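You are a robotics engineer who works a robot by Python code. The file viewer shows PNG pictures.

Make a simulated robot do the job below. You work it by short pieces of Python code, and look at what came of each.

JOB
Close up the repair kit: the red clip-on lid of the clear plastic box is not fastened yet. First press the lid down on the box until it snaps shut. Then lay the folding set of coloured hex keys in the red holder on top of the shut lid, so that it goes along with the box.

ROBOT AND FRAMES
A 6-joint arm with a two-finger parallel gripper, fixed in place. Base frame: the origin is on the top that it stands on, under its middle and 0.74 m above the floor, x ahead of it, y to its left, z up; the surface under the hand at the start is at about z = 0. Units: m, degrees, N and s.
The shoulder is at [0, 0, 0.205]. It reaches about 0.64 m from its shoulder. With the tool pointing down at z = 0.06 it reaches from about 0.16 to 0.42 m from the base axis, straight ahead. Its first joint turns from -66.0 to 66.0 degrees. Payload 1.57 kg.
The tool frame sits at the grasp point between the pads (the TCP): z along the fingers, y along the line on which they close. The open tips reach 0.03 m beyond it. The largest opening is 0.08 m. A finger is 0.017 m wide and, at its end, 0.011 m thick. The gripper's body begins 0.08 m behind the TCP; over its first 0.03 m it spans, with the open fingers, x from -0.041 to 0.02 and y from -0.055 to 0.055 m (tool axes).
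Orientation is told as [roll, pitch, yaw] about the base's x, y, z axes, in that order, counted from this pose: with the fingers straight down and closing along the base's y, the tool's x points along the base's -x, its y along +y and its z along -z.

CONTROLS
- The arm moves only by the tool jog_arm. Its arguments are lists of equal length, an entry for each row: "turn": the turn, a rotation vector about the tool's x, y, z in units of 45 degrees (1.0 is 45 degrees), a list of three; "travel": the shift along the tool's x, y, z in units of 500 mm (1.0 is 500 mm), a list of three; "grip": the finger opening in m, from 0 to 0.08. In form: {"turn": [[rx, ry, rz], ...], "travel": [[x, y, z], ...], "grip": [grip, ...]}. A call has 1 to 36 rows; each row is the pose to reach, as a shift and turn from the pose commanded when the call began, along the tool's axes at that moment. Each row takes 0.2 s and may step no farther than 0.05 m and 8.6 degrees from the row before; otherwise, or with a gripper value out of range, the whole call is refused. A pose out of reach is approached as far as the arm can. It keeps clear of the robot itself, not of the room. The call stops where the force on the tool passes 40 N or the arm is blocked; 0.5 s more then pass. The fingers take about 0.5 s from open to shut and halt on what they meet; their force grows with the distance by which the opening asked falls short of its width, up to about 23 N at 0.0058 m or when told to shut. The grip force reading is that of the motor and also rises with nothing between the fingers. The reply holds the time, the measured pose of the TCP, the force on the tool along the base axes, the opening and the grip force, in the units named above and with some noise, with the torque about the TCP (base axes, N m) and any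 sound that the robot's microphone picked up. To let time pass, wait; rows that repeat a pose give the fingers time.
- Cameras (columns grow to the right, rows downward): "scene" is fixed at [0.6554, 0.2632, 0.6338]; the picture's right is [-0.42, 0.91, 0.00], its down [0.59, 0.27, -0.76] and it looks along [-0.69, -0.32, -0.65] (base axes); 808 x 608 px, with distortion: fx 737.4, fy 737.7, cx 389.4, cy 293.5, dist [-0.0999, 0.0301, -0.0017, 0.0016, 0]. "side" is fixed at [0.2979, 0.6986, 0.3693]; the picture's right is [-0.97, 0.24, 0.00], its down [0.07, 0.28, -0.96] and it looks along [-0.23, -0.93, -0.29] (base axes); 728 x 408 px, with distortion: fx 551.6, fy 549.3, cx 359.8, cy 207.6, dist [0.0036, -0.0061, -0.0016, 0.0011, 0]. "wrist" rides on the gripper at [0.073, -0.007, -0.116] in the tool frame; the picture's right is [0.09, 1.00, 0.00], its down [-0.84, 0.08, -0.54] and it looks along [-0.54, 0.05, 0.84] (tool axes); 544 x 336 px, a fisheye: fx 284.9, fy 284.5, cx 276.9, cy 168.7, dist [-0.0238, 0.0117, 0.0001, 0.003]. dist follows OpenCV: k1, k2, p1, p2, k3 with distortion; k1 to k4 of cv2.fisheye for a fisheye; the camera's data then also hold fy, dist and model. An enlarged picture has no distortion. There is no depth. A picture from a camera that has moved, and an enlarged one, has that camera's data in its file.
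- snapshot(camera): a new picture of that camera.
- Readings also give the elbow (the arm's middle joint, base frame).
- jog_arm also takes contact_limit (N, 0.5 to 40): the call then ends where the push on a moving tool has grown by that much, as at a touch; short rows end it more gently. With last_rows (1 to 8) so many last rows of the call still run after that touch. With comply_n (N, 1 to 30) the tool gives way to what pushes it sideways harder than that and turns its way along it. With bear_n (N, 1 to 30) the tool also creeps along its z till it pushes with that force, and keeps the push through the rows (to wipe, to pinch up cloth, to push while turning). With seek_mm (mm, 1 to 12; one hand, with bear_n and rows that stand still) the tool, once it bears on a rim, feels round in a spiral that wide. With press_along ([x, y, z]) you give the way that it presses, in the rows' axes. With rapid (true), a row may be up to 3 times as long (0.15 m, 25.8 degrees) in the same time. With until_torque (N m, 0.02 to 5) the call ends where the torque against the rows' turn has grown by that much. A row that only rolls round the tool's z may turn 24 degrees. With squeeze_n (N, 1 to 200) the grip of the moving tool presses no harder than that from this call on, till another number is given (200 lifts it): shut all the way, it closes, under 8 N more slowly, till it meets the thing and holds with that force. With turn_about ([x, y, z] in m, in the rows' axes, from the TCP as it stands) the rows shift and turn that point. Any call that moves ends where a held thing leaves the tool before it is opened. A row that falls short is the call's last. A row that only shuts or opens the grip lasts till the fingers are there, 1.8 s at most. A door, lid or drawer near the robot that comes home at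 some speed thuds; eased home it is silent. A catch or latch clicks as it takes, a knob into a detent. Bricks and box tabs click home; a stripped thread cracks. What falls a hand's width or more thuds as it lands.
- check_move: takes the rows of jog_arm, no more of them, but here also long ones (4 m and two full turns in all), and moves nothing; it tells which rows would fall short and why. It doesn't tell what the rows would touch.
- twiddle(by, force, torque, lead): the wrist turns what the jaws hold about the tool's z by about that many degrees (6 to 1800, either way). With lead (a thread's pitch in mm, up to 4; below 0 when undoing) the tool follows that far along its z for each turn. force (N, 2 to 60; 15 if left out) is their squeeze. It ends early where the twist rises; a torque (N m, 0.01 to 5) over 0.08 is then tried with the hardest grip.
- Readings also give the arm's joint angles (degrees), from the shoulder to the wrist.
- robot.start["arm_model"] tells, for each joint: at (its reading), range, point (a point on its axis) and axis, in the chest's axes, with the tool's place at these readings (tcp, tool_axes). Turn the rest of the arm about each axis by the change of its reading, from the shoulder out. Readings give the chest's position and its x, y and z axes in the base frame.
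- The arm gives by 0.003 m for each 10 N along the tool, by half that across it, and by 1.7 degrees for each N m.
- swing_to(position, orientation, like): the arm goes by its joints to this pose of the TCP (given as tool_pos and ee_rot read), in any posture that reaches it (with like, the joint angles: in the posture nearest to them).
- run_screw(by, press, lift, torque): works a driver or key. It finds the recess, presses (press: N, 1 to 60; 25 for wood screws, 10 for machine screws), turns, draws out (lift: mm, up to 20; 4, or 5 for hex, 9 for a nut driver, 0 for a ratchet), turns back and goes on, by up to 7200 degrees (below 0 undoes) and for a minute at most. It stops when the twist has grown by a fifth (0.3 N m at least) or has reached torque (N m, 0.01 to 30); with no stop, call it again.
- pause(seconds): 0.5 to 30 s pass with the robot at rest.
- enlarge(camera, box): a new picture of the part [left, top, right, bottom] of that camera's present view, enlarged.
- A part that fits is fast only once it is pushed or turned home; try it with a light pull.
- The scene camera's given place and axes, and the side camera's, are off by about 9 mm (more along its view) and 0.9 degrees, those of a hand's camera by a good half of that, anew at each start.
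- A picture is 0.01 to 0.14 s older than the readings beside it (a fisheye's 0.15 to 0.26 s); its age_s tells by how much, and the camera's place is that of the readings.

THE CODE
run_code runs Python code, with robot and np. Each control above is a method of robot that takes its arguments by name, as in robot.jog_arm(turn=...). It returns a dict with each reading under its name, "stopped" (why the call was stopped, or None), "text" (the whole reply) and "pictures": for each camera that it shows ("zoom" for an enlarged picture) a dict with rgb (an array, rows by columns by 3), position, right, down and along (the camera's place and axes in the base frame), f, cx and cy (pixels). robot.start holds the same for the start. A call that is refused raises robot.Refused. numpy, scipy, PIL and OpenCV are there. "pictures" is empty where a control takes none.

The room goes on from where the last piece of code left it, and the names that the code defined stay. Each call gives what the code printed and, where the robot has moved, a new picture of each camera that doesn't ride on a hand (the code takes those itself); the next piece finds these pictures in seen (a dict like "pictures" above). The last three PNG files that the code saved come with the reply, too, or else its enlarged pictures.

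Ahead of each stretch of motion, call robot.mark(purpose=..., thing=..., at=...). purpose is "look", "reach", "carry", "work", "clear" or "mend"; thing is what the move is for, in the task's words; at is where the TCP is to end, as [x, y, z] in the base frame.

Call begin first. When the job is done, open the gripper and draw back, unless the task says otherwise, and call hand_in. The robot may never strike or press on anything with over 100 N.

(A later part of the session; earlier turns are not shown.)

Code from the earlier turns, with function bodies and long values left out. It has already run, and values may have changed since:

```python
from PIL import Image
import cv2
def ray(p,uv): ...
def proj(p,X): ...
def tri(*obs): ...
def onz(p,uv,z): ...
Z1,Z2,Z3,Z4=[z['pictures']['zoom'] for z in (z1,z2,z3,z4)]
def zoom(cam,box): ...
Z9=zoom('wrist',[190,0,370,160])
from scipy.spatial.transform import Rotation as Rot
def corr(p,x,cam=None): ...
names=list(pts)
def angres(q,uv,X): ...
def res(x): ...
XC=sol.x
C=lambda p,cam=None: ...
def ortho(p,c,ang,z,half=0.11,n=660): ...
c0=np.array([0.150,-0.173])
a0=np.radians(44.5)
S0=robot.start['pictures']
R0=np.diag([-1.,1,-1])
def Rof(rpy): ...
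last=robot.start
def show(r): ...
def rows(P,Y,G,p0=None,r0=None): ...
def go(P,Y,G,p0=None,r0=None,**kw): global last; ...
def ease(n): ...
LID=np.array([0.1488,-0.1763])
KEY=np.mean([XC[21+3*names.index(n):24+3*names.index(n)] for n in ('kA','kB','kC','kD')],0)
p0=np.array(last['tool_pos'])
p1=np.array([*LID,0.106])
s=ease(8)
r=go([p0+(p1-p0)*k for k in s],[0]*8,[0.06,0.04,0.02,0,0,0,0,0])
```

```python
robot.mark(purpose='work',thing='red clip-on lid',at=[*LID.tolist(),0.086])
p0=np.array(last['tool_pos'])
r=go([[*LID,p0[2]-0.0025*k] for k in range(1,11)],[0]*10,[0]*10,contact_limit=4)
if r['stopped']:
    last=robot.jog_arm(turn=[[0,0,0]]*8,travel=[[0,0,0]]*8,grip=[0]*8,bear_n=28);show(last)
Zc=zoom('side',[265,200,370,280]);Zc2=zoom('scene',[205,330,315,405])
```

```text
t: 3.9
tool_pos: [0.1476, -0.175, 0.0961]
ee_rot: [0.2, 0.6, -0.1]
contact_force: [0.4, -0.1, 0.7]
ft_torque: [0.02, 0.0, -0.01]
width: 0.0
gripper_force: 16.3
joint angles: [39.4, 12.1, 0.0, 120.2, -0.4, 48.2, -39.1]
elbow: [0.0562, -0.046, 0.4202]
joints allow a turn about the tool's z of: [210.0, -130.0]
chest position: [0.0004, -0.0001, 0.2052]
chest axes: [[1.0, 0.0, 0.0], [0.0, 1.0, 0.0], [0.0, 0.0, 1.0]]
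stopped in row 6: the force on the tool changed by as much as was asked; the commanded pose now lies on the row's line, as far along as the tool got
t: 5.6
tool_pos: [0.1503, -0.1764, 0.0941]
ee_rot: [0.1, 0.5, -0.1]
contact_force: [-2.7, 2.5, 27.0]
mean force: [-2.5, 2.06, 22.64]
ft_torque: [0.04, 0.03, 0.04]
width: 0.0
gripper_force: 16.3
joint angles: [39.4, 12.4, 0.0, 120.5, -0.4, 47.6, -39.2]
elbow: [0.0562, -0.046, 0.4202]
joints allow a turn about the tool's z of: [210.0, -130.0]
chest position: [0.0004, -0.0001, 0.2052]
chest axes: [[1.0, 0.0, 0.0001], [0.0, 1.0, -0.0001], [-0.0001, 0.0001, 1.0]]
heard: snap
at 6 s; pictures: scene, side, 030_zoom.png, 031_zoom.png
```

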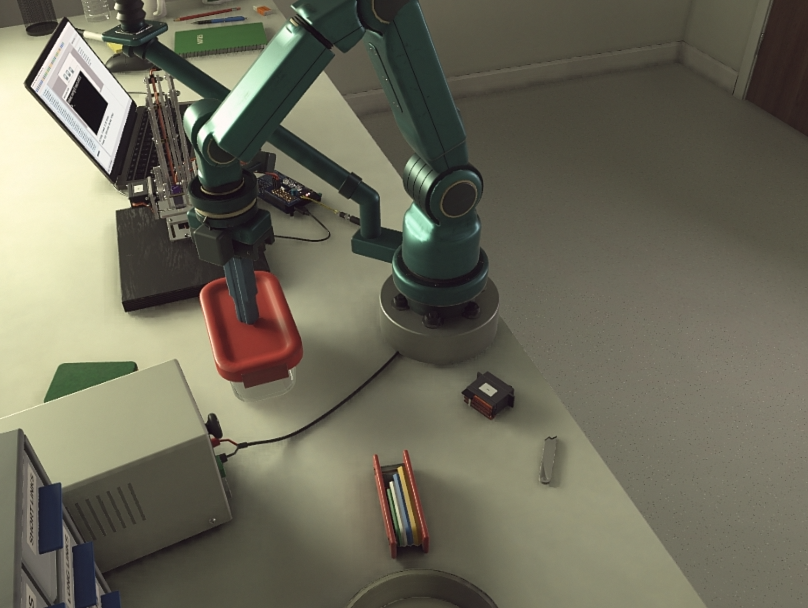

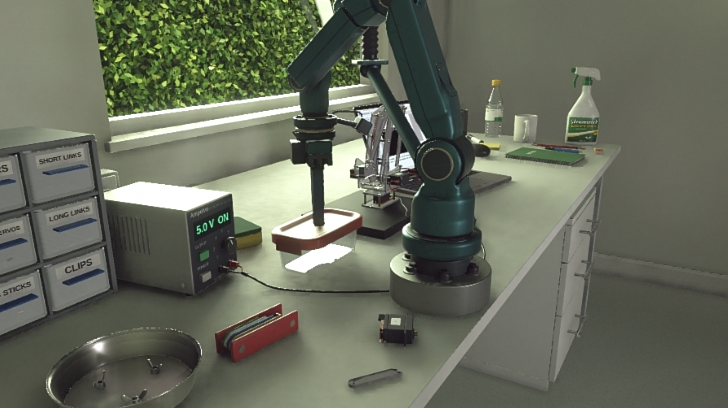

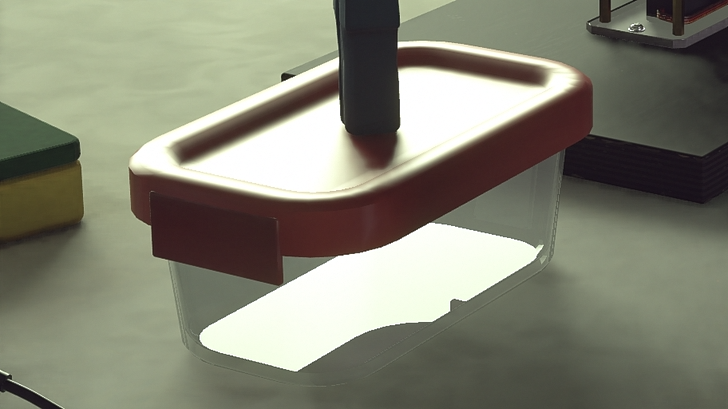

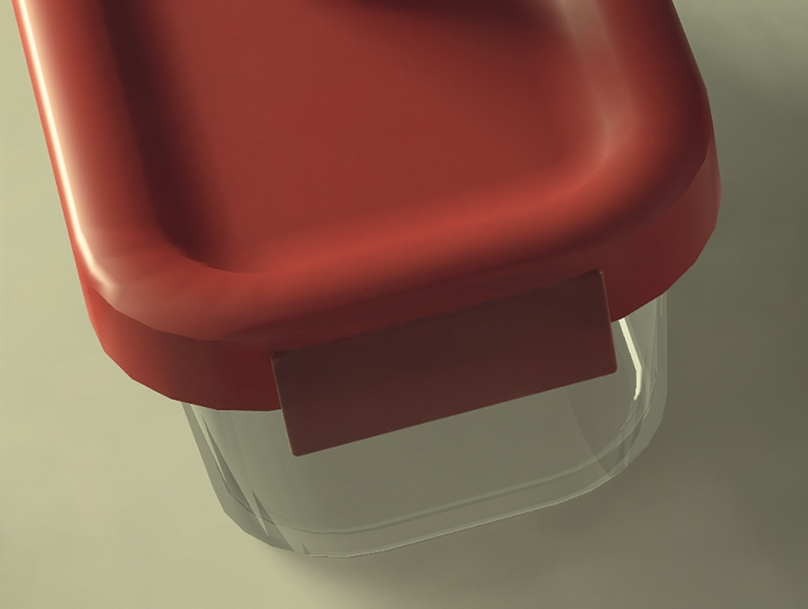

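```python
def bez(Pc,t):
    Pc=[np.array(p,float) for p in Pc]
    while len(Pc)>1: Pc=[a+(b-a)*t for a,b in zip(Pc[:-1],Pc[1:])]
    return Pc[0]
pc=np.array([*LID,0.0865])
p1=np.array([KEY[0],KEY[1],0.082])
ctrl=[pc,[*LID,0.15],[*LID,0.19],[KEY[0],KEY[1],0.18],[KEY[0],KEY[1],0.13],p1]
n=15;s=ease(n)
P=[bez(ctrl,t) for t in s]
f=[np.linalg.norm(p[:2]-LID)/np.linalg.norm(p1[:2]-LID) for p in P]
Y=[35.2*k for k in f];G=[0 if k<0.02 else min(0.062,0.015+0.1*k) for k in f]
print(np.round(P,3),np.linalg.norm(np.diff([pc]+P,axis=0),axis=1).max(),np.diff(Y).max())
if np.linalg.norm(np.diff([pc]+P,axis=0),axis=1).max()>0.049:
    n=17;s=ease(n);P=[bez(ctrl,t) for t in s]
    f=[np.linalg.norm(p[:2]-LID)/np.linalg.norm(p1[:2]-LID) for p in P]
    Y=[35.2*k for k in f];G=[0 if k<0.02 else min(0.062,0.015+0.1*k) for k in f]
robot.mark(purpose='reach',thing='folding set of coloured hex keys',at=p1.tolist())
r=go(P,Y,G,p0=pc,r0=[0,0.2,0])
Zk=zoom('scene',[320,400,480,570]);Zk2=zoom('side',[180,240,340,375]);Zk3=zoom('wrist',[170,20,380,230])
```

```text
[[ 0.149 -0.176  0.091]
 [ 0.149 -0.176  0.101]
 [ 0.15  -0.174  0.117]
 [ 0.154 -0.166  0.134]
 [ 0.163 -0.148  0.149]
 [ 0.178 -0.117  0.16 ]
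 [ 0.198 -0.075  0.165]
 [ 0.221 -0.029  0.162]
 [ 0.242  0.013  0.153]
 [ 0.257  0.044  0.139]
 [ 0.266  0.062  0.123]
 [ 0.27   0.07   0.107]
 [ 0.271  0.072  0.094]
 [ 0.271  0.072  0.085]
 [ 0.271  0.072  0.082]] 0.051547987635774374 6.546548513323961
t: 9.4
tool_pos: [0.2733, 0.0715, 0.0801]
ee_rot: [0.0, 0.1, 34.9]
contact_force: [-0.1, -1.0, 0.2]
ft_torque: [-0.02, 0.03, -0.03]
width: 0.0617
gripper_force: 0.1
joint angles: [-22.8, 25.1, 0.0, 104.9, -0.1, 50.1, -12.1]
elbow: [0.1078, 0.0445, 0.3986]
joints allow a turn about the tool's z of: [180.0, -160.0]
chest position: [0.0004, -0.0001, 0.2052]
chest axes: [[1.0, 0.0, 0.0], [0.0, 1.0, 0.0], [0.0, 0.0, 1.0]]
at 9 s; pictures: scene, side, 034_zoom.png, 035_zoom.png, 036_zoom.png
```

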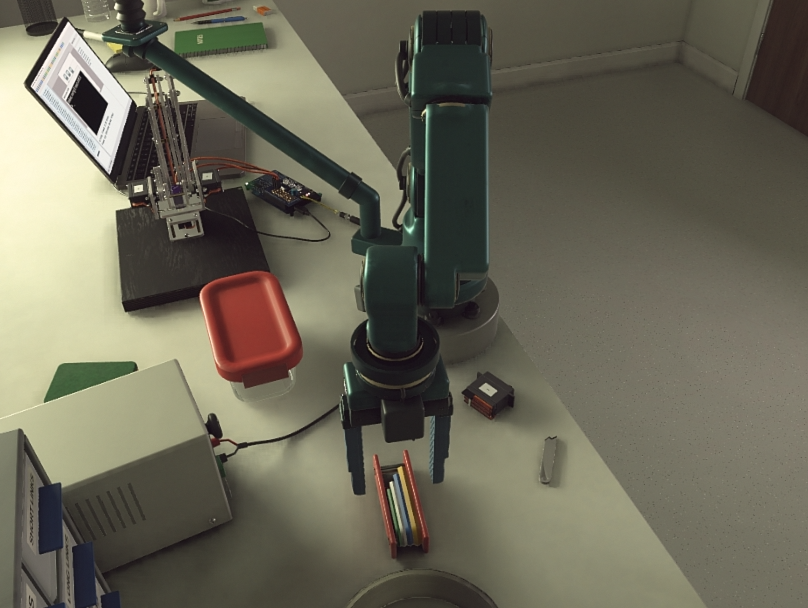

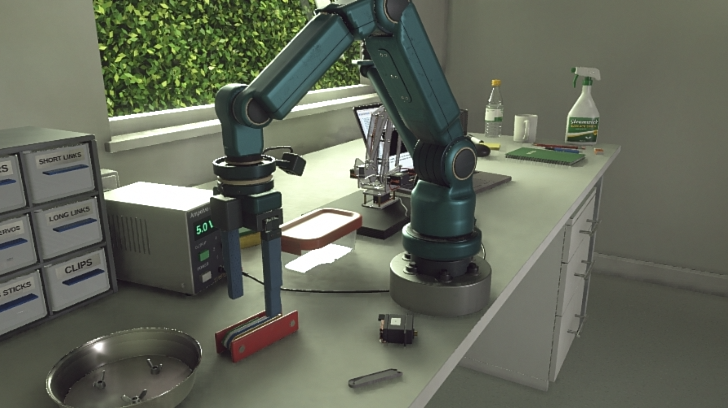

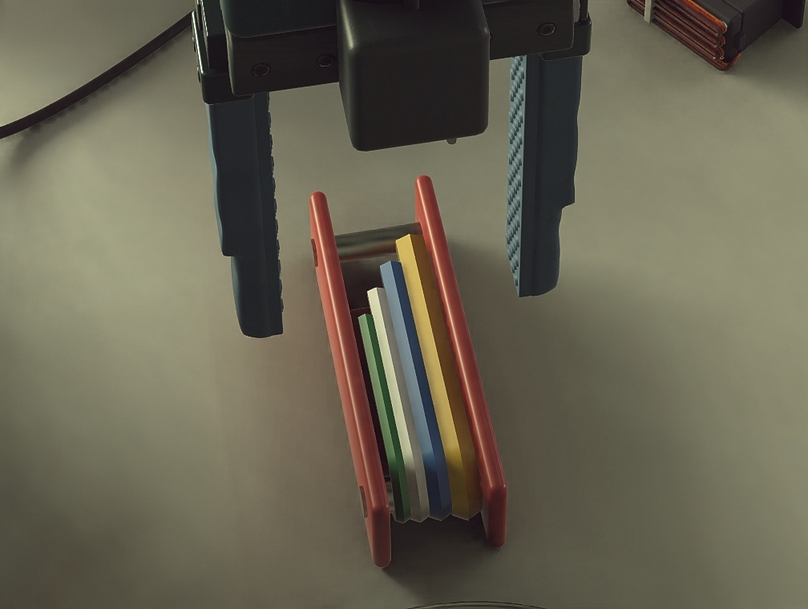

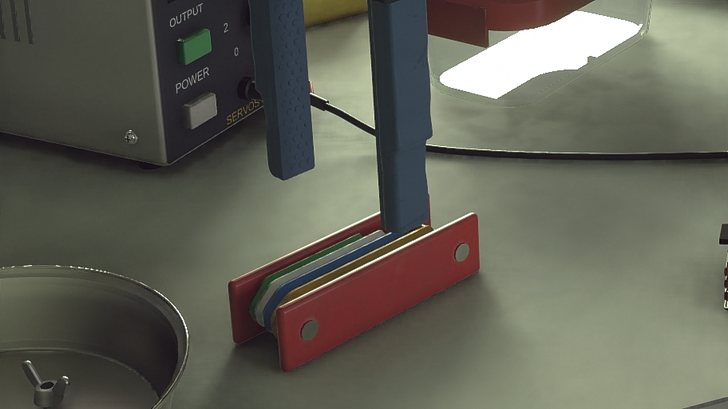

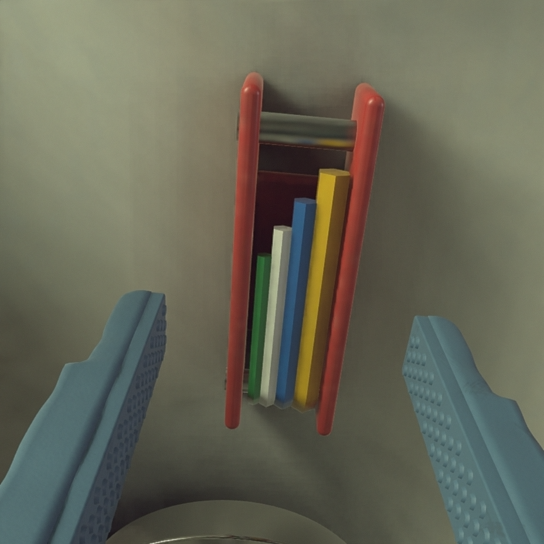

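```python
q=C(Zk3,'wrist')
K4=np.array([onz(q,uv,0.0275) for uv in [(251,90),(375,102),(232,427),(324,433)]]);print(K4,K4.mean(0))
d=(K4[2]+K4[3]-K4[0]-K4[1]);print(np.degrees(np.arctan2(d[1],d[0])))
Zd=zoom('side',[265,200,370,280]);Zd2=zoom('scene',[205,330,315,405])
```

```text
[[0.2372 0.0282 0.0275]
 [0.2194 0.0533 0.0275]
 [0.3204 0.0877 0.0275]
 [0.3023 0.1126 0.0275]] [0.269825 0.07045  0.0275  ]
35.57355491910314
at 9 s; pictures: 038_zoom.png, 039_zoom.png
```

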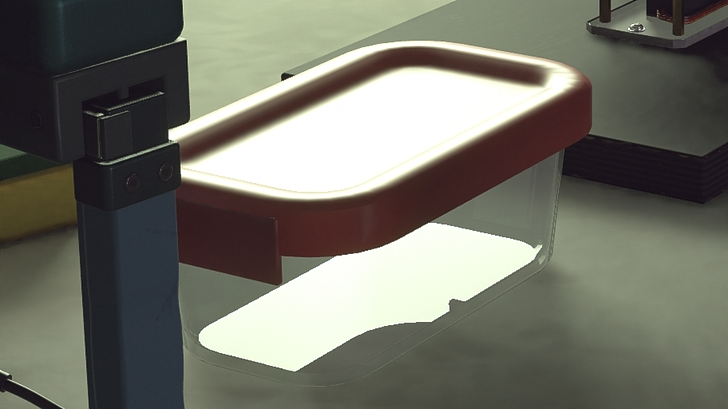

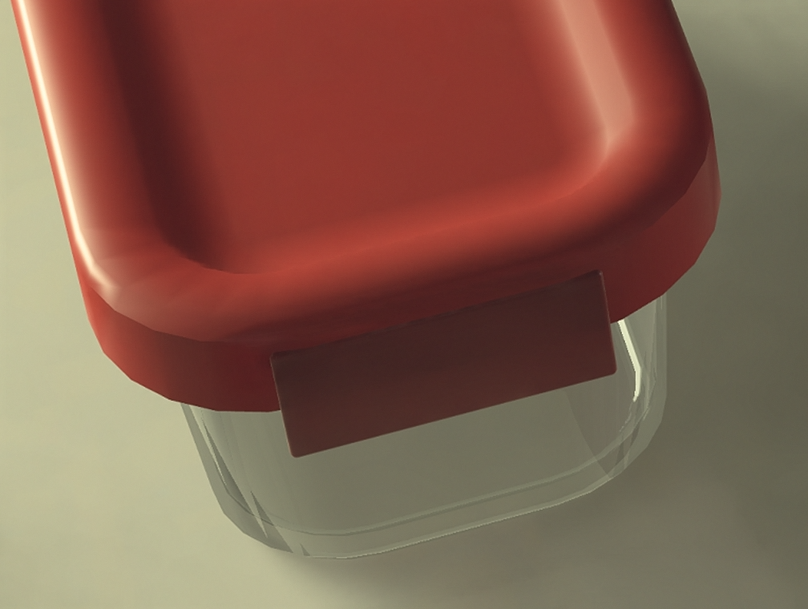

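```python
p0=np.array(last['tool_pos']);p1=np.array([0.2718,0.0724,0.039])
robot.mark(purpose='reach',thing='folding set of coloured hex keys',at=p1.tolist())
s=ease(5)
r=go([p0+(p1-p0)*k for k in s]+[p1],[34.9+0.5*k for k in s]+[35.4],[0.062]*5+[0])
Zk=zoom('scene',[320,400,480,570]);Zk2=zoom('side',[180,240,340,375]);Zk3=zoom('wrist',[150,20,400,270])
```

```text
t: 11.7
tool_pos: [0.2696, 0.0721, 0.0384]
ee_rot: [0.1, 0.1, 35.5]
contact_force: [-0.1, 0.1, 0.1]
ft_torque: [0.0, -0.04, -0.01]
width: 0.0356
gripper_force: 23.0
joint angles: [-23.3, 31.1, 0.0, 109.7, 0.0, 39.3, -12.1]
elbow: [0.1262, 0.0532, 0.386]
joints allow a turn about the tool's z of: [180.0, -160.0]
chest position: [0.0004, -0.0001, 0.2052]
chest axes: [[1.0, 0.0, 0.0], [0.0, 1.0, 0.0], [0.0, 0.0, 1.0]]
at 12 s; pictures: scene, side, 041_zoom.png, 042_zoom.png, 043_zoom.png
```

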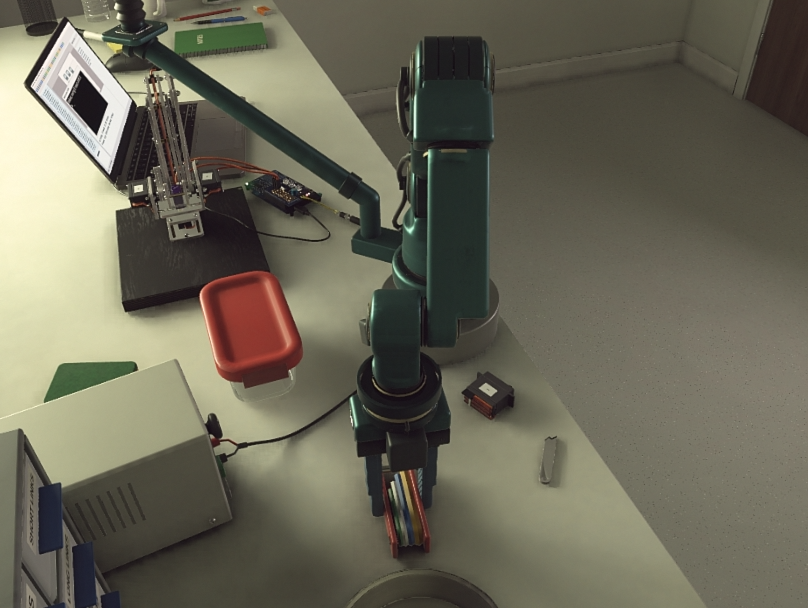

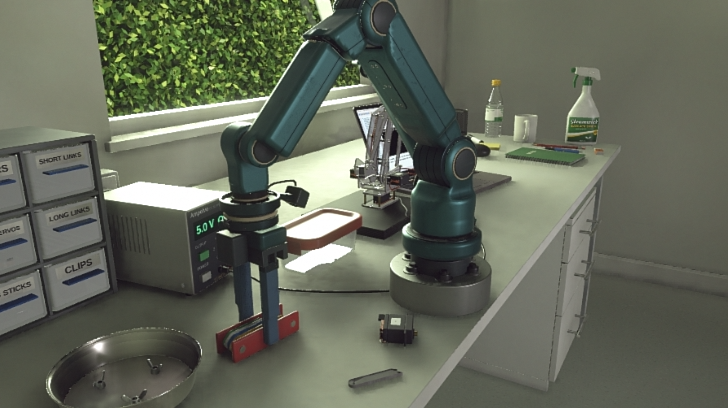

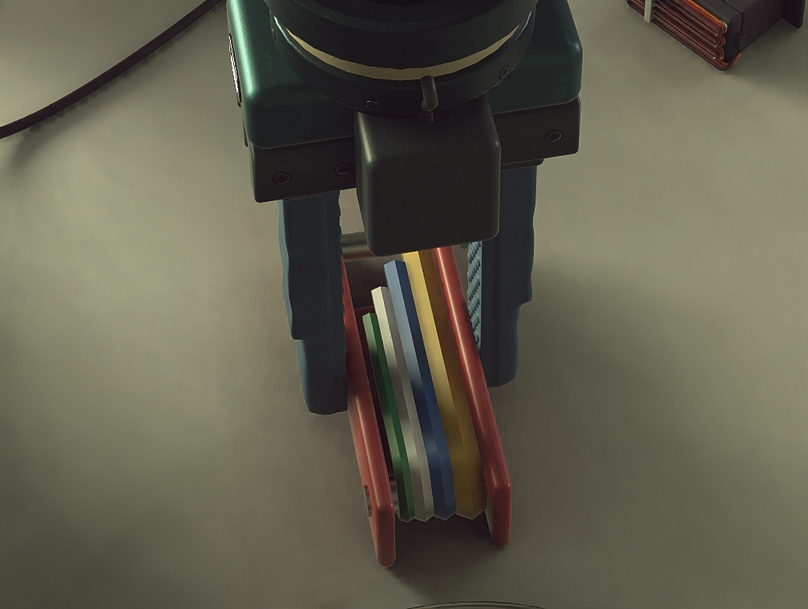

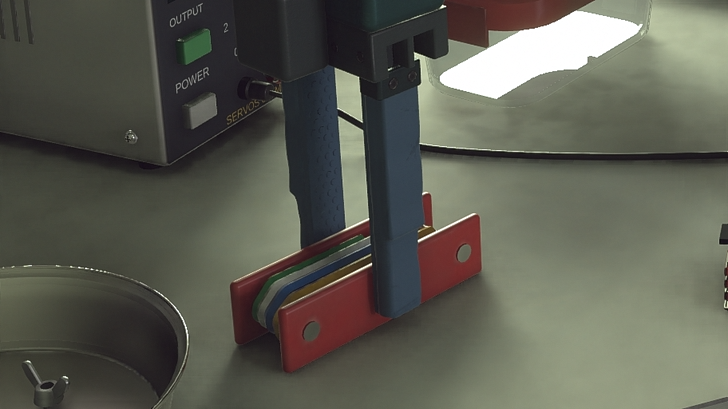

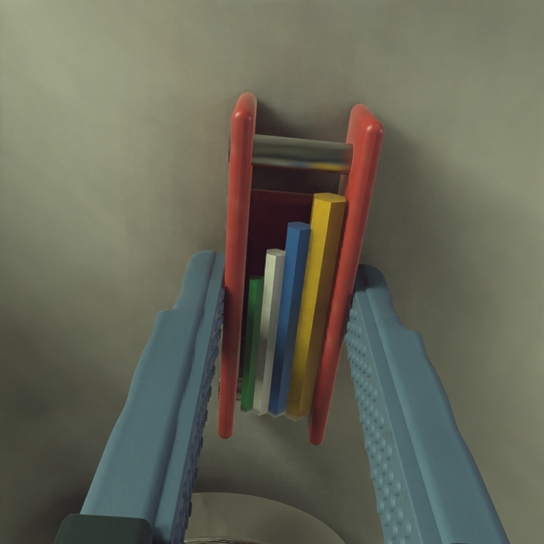

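```python
LID2=np.array([0.1496,-0.1765])
p0=np.array(last['tool_pos']);p1=np.array([*LID2,0.116])
ctrl=[p0,[*p0[:2],0.11],[*p0[:2],0.18],[*LID2,0.20],[*LID2,0.16],p1]
n=19;s=ease(n);P=[bez(ctrl,t) for t in s]
f=[np.linalg.norm(p[:2]-p0[:2])/np.linalg.norm(p1[:2]-p0[:2]) for p in P]
print(np.round(P,3))
robot.mark(purpose='carry',thing='folding set of coloured hex keys',at=[*LID2.tolist(),0.1025])
r=go(P,[35.5+9.6*k for k in f],[0]*n)
Za=zoom('side',[265,180,370,280]);Za2=zoom('scene',[180,255,330,410]);Za3=zoom('wrist',[130,0,420,290])
```

```text
[[ 0.27   0.072  0.041]
 [ 0.27   0.072  0.049]
 [ 0.269  0.071  0.062]
 [ 0.268  0.069  0.078]
 [ 0.265  0.063  0.097]
 [ 0.259  0.05   0.116]
 [ 0.249  0.029  0.135]
 [ 0.235  0.001  0.15 ]
 [ 0.218 -0.034  0.162]
 [ 0.201 -0.071  0.168]
 [ 0.184 -0.105  0.17 ]
 [ 0.17  -0.134  0.166]
 [ 0.16  -0.154  0.159]
 [ 0.154 -0.167  0.15 ]
 [ 0.151 -0.173  0.14 ]
 [ 0.15  -0.176  0.13 ]
 [ 0.15  -0.176  0.123]
 [ 0.15  -0.176  0.118]
 [ 0.15  -0.176  0.116]]
t: 15.8
tool_pos: [0.1511, -0.1768, 0.117]
ee_rot: [0.4, -0.1, 45.3]
contact_force: [-0.2, 0.5, -2.3]
ft_torque: [0.04, -0.02, -0.01]
width: 0.0356
gripper_force: 22.9
joint angles: [39.5, 9.3, 0.0, 116.6, 0.1, 54.4, -84.8]
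elbow: [0.0479, -0.0395, 0.4226]
joints allow a turn about the tool's z of: [250.0, -80.0]
chest position: [0.0004, -0.0001, 0.2052]
chest axes: [[1.0, 0.0, 0.0], [0.0, 1.0, 0.0], [0.0, 0.0, 1.0]]
at 16 s; pictures: scene, side, 046_zoom.png, 047_zoom.png, 048_zoom.png
```

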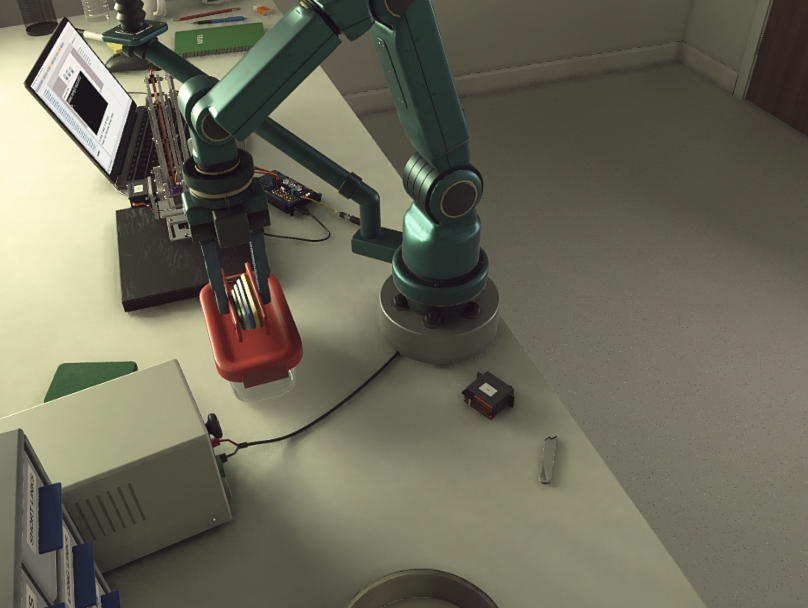

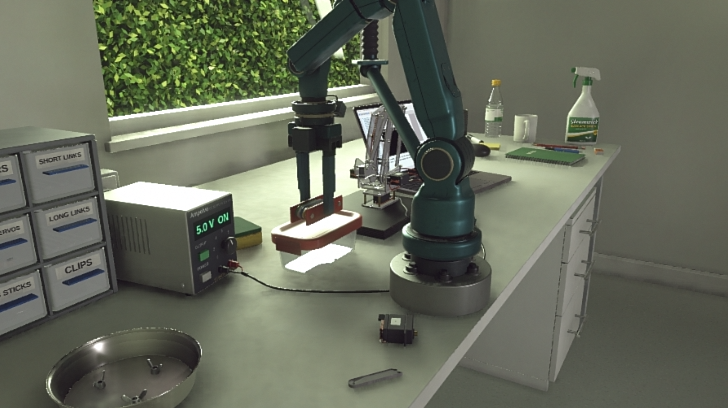

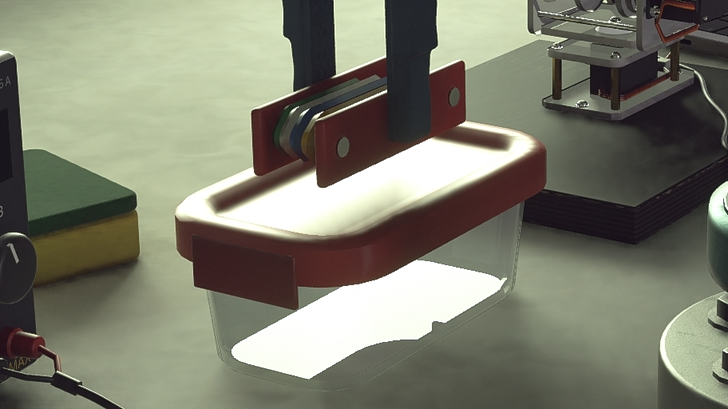

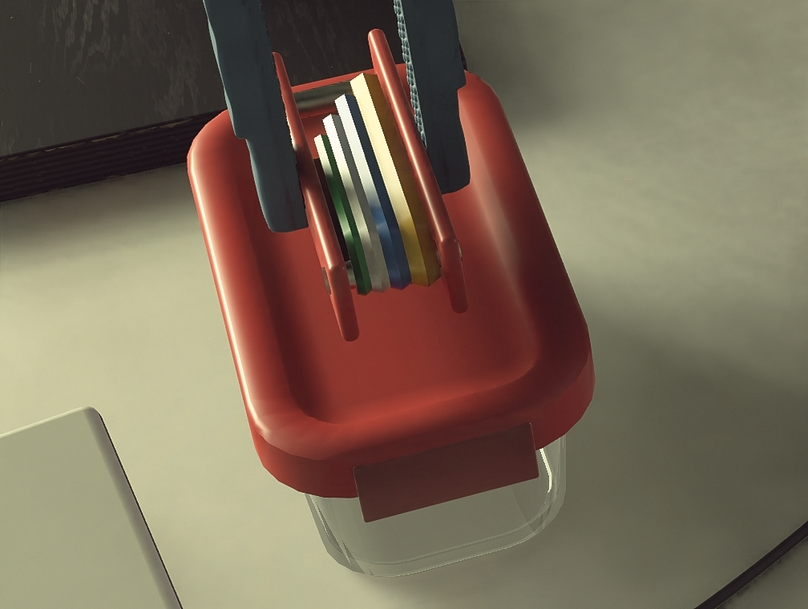

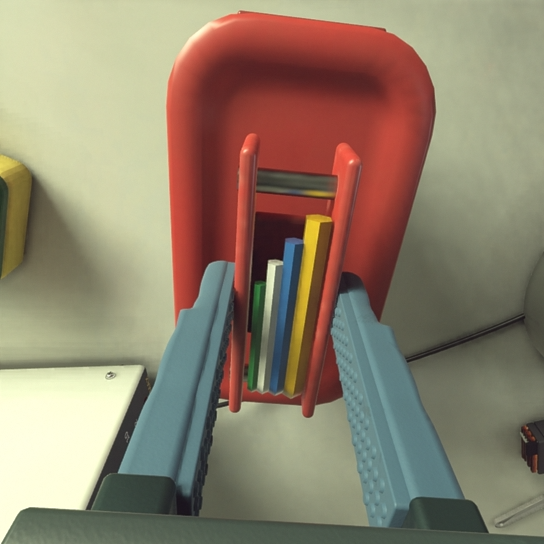

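```python
qs,qc,qw=C(Za,'side'),C(Za2,'scene'),C(Za3,'wrist')
for nme,a,b,c in [('far+',(376,33),(461,63),(352,162)),('near+',(449,246),(319,122),(308,412)),('near-',(336,273),(254,112),(235,408))]:
    print(nme,tri((qc,a),(qs,b)),tri((qc,a),(qs,b),(qw,c)))
for nme,a,b in [('nearbot+',(461,311),(324,186)),('nearbot-',(351,339),(260,175))]:
    print(nme,tri((qc,a),(qs,b)))
for a,b in [((355,467),(192,238)),((531,423),(295,257)),((366,521),(194,288)),((538,475),(297,309))]:
    print('tab',tri((qc,a),(qs,b)))
Image.fromarray(np.hstack([ortho(qc,LID2,np.radians(45.1),.064),ortho(qw,LID2,np.radians(45.1),.064)])).save('a.png')
```

```text
far+ (array([ 0.1037, -0.2022,  0.1044]), [0.0, 0.0]) (array([ 0.1036, -0.2025,  0.1042]), [0.0002, 0.0001, 0.0002])
near+ (array([ 0.1766, -0.1289,  0.1054]), [0.0007, 0.0007]) (array([ 0.1756, -0.1297,  0.1046]), [0.0009, 0.0011, 0.0009])
near- (array([ 0.1988, -0.1511,  0.1049]), [0.0003, 0.0003]) (array([ 0.1982, -0.1513,  0.1045]), [0.0005, 0.0007, 0.0009])
nearbot+ (array([ 0.1751, -0.1298,  0.0789]), [0.0004, 0.0004])
nearbot- (array([ 0.1973, -0.152 ,  0.0783]), [0.0001, 0.0001])
tab (array([ 0.2265, -0.1339,  0.0613]), [0.0007, 0.0007])
tab (array([ 0.1915, -0.0988,  0.0622]), [0.0003, 0.0003])
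tab (array([ 0.2268, -0.1337,  0.0402]), [0.0006, 0.0006])
tab (array([ 0.1913, -0.0993,  0.0408]), [0.0001, 0.0001])
at 16 s; pictures: a.png
```

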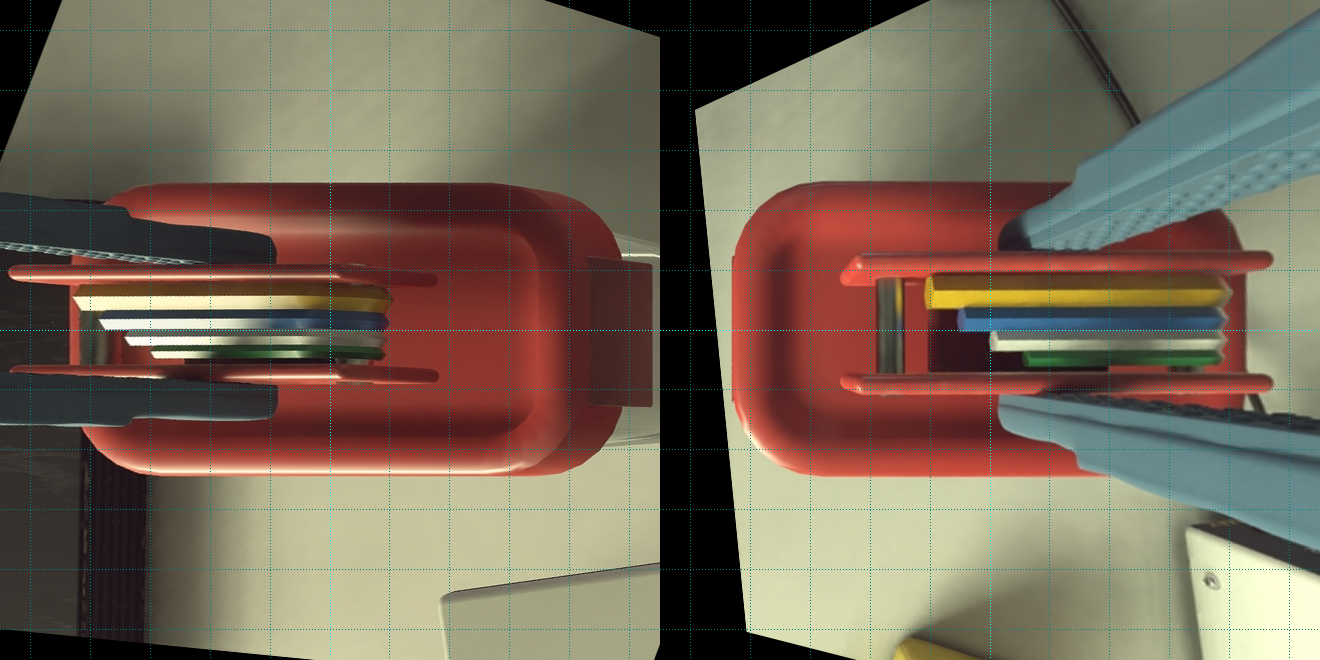

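```python
p0=np.array(last['tool_pos'])
zs=[0.113,0.109,0.106,0.1045,0.1035,0.1025,0.1015,0.1005,0.0995]
xy=np.array([0.1505,-0.1766])
robot.mark(purpose='carry',thing='folding set of coloured hex keys',at=[*xy.tolist(),0.1025])
r=go([[*xy,z] for z in zs],[45.2]*len(zs),[0]*len(zs),contact_limit=3)
Za=zoom('side',[265,180,370,280]);Za2=zoom('scene',[180,255,330,410])
```

```text
t: 17.8
tool_pos: [0.151, -0.1749, 0.103]
ee_rot: [-0.2, 0.0, 45.2]
contact_force: [-0.5, -0.1, -2.0]
ft_torque: [-0.03, -0.01, 0.0]
width: 0.0356
gripper_force: 22.9
joint angles: [39.2, 10.5, 0.0, 120.0, -0.2, 49.3, -84.3]
elbow: [0.0498, -0.0405, 0.4262]
joints allow a turn about the tool's z of: [250.0, -80.0]
chest position: [0.0004, -0.0001, 0.2052]
chest axes: [[1.0, 0.0, 0.0], [0.0, 1.0, 0.0], [0.0, 0.0, 1.0]]
stopped in row 7: the force on the tool changed by as much as was asked; the commanded pose now lies on the row's line, as far along as the tool got
at 18 s; pictures: scene, side, 051_zoom.png, 052_zoom.png
```

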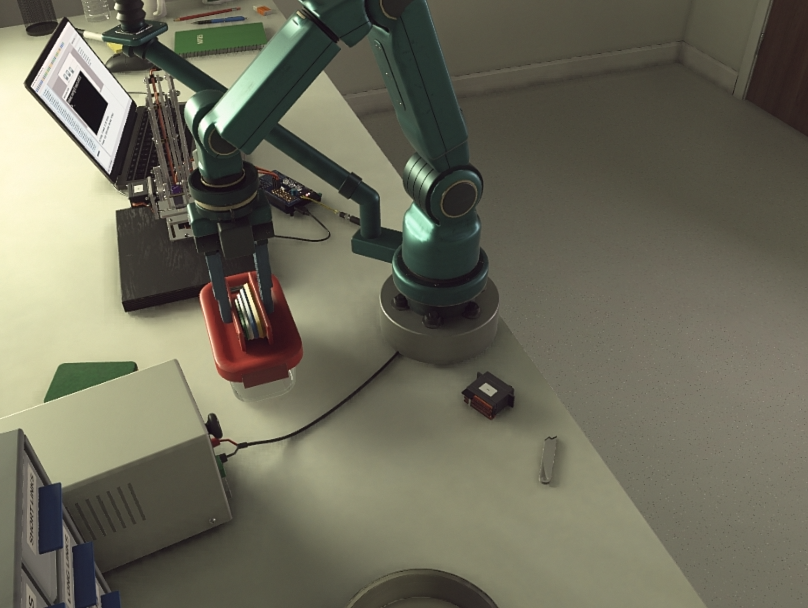

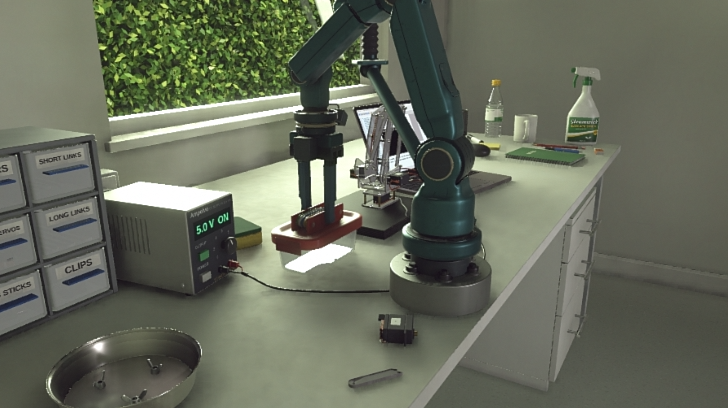

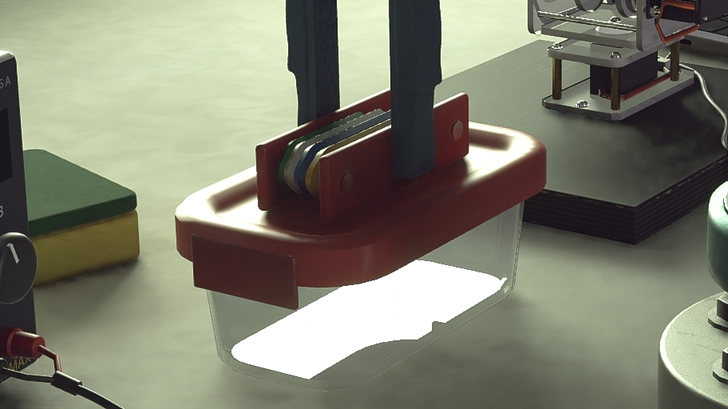

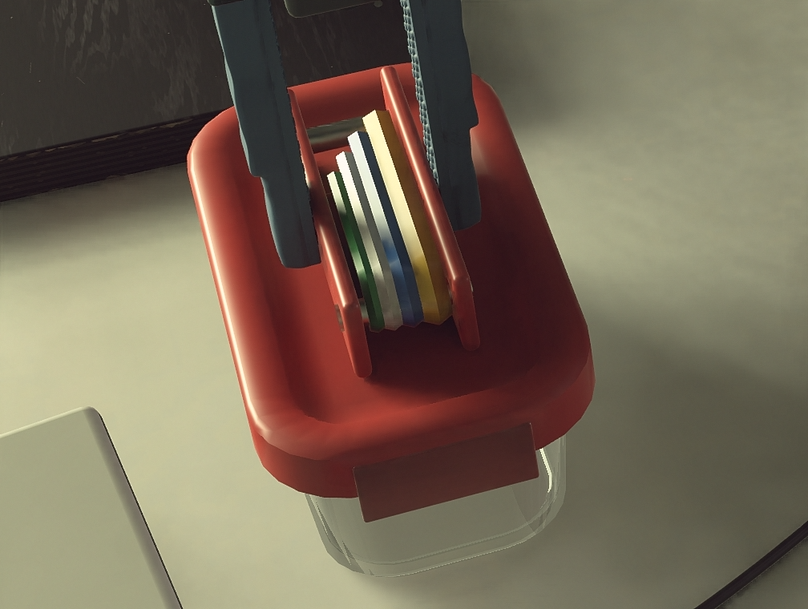

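```python
p0=np.array(last['tool_pos']);pa=p0-[0,0,0.0005];p1=np.array([*p0[:2],0.215])
robot.mark(purpose='clear',thing='folding set of coloured hex keys',at=p1.tolist())
r=go([pa,pa],[45.2]*2,[0,0.058])
if r['width']>0.05:
    p0=np.array(last['tool_pos']);s=ease(7)
    r=go([p0+(p1-p0)*k for k in s],[45.2]*7,[0.058,0.058,0.07,0.08,0.08,0.08,0.08])
Ze=zoom('side',[265,180,370,280]);Ze2=zoom('scene',[180,255,330,410]);Ze3=zoom('wrist',[150,0,410,230])
```

```text
t: 18.4
tool_pos: [0.1501, -0.1751, 0.1004]
ee_rot: [-0.2, 0.0, 45.3]
contact_force: [-0.5, 0.9, -0.1]
ft_torque: [0.01, 0.0, -0.03]
width: 0.0576
gripper_force: 0.0
joint angles: [39.2, 10.6, 0.0, 120.1, -0.2, 49.1, -84.3]
elbow: [0.0498, -0.0405, 0.4262]
joints allow a turn about the tool's z of: [250.0, -80.0]
chest position: [0.0004, -0.0001, 0.2052]
chest axes: [[1.0, 0.0, 0.0], [0.0, 1.0, 0.0], [0.0, 0.0, 1.0]]
t: 20.2
tool_pos: [0.1512, -0.1769, 0.2157]
ee_rot: [-0.1, 0.0, 44.8]
contact_force: [1.1, 1.0, 0.6]
ft_torque: [-0.02, -0.02, 0.02]
width: 0.0799
gripper_force: 0.1
joint angles: [39.4, 3.1, 0.0, 94.0, 0.0, 83.0, -84.2]
elbow: [0.027, -0.0236, 0.4306]
joints allow a turn about the tool's z of: [250.0, -80.0]
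chest position: [0.0004, -0.0001, 0.2052]
chest axes: [[1.0, 0.0, 0.0], [0.0, 1.0, 0.0], [0.0, 0.0, 1.0]]
at 20 s; pictures: scene, side, 056_zoom.png, 057_zoom.png, 058_zoom.png
```

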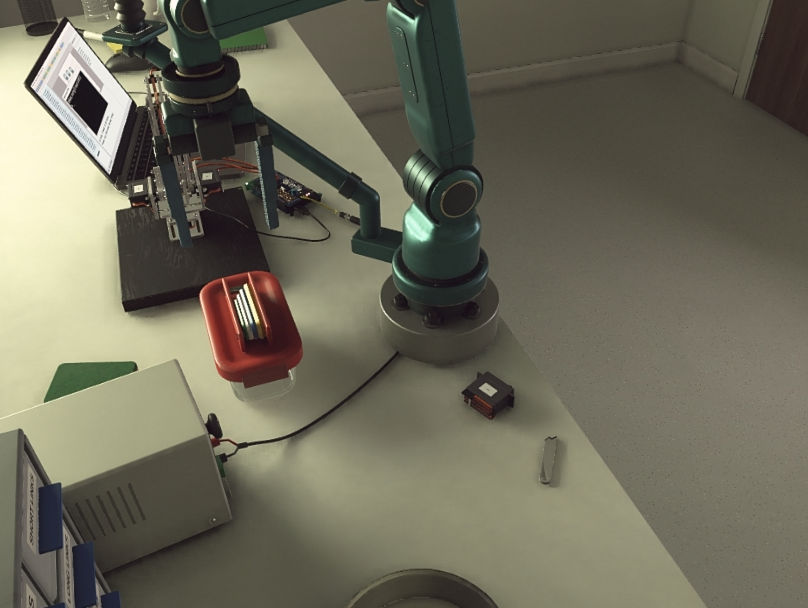

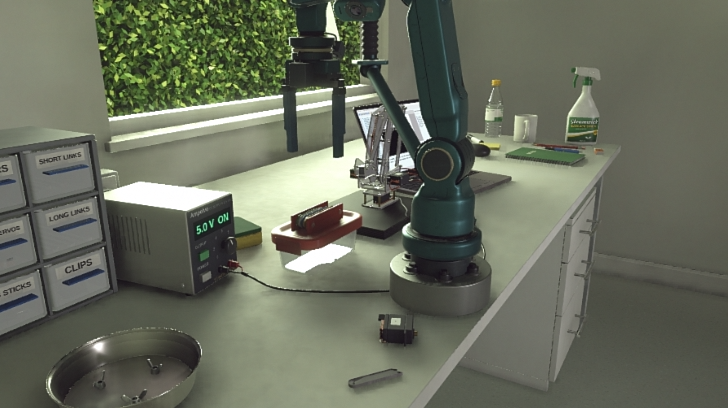

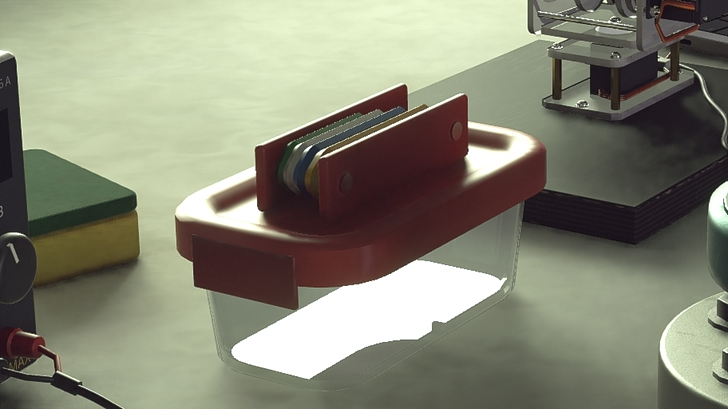

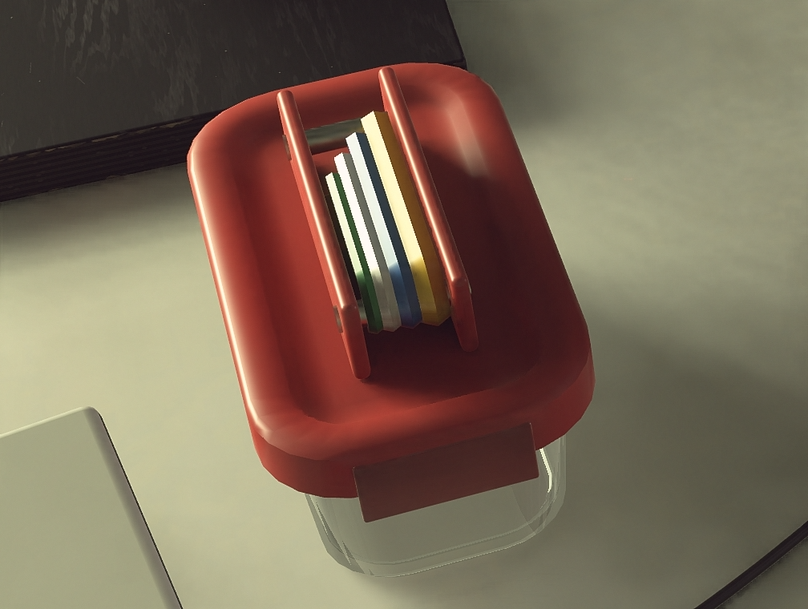

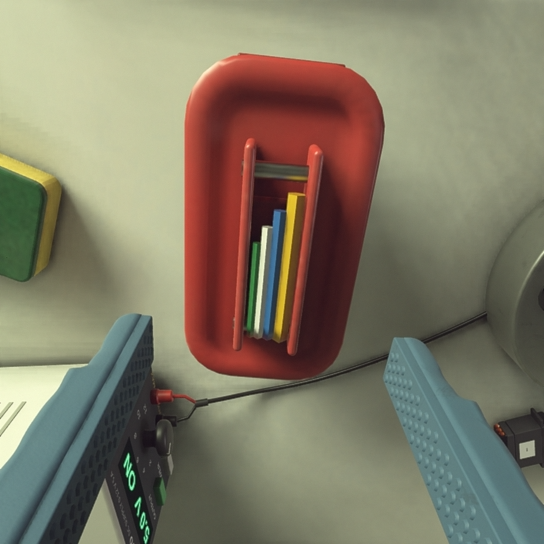

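Request:
hand_in()

```text
Handed in.
```

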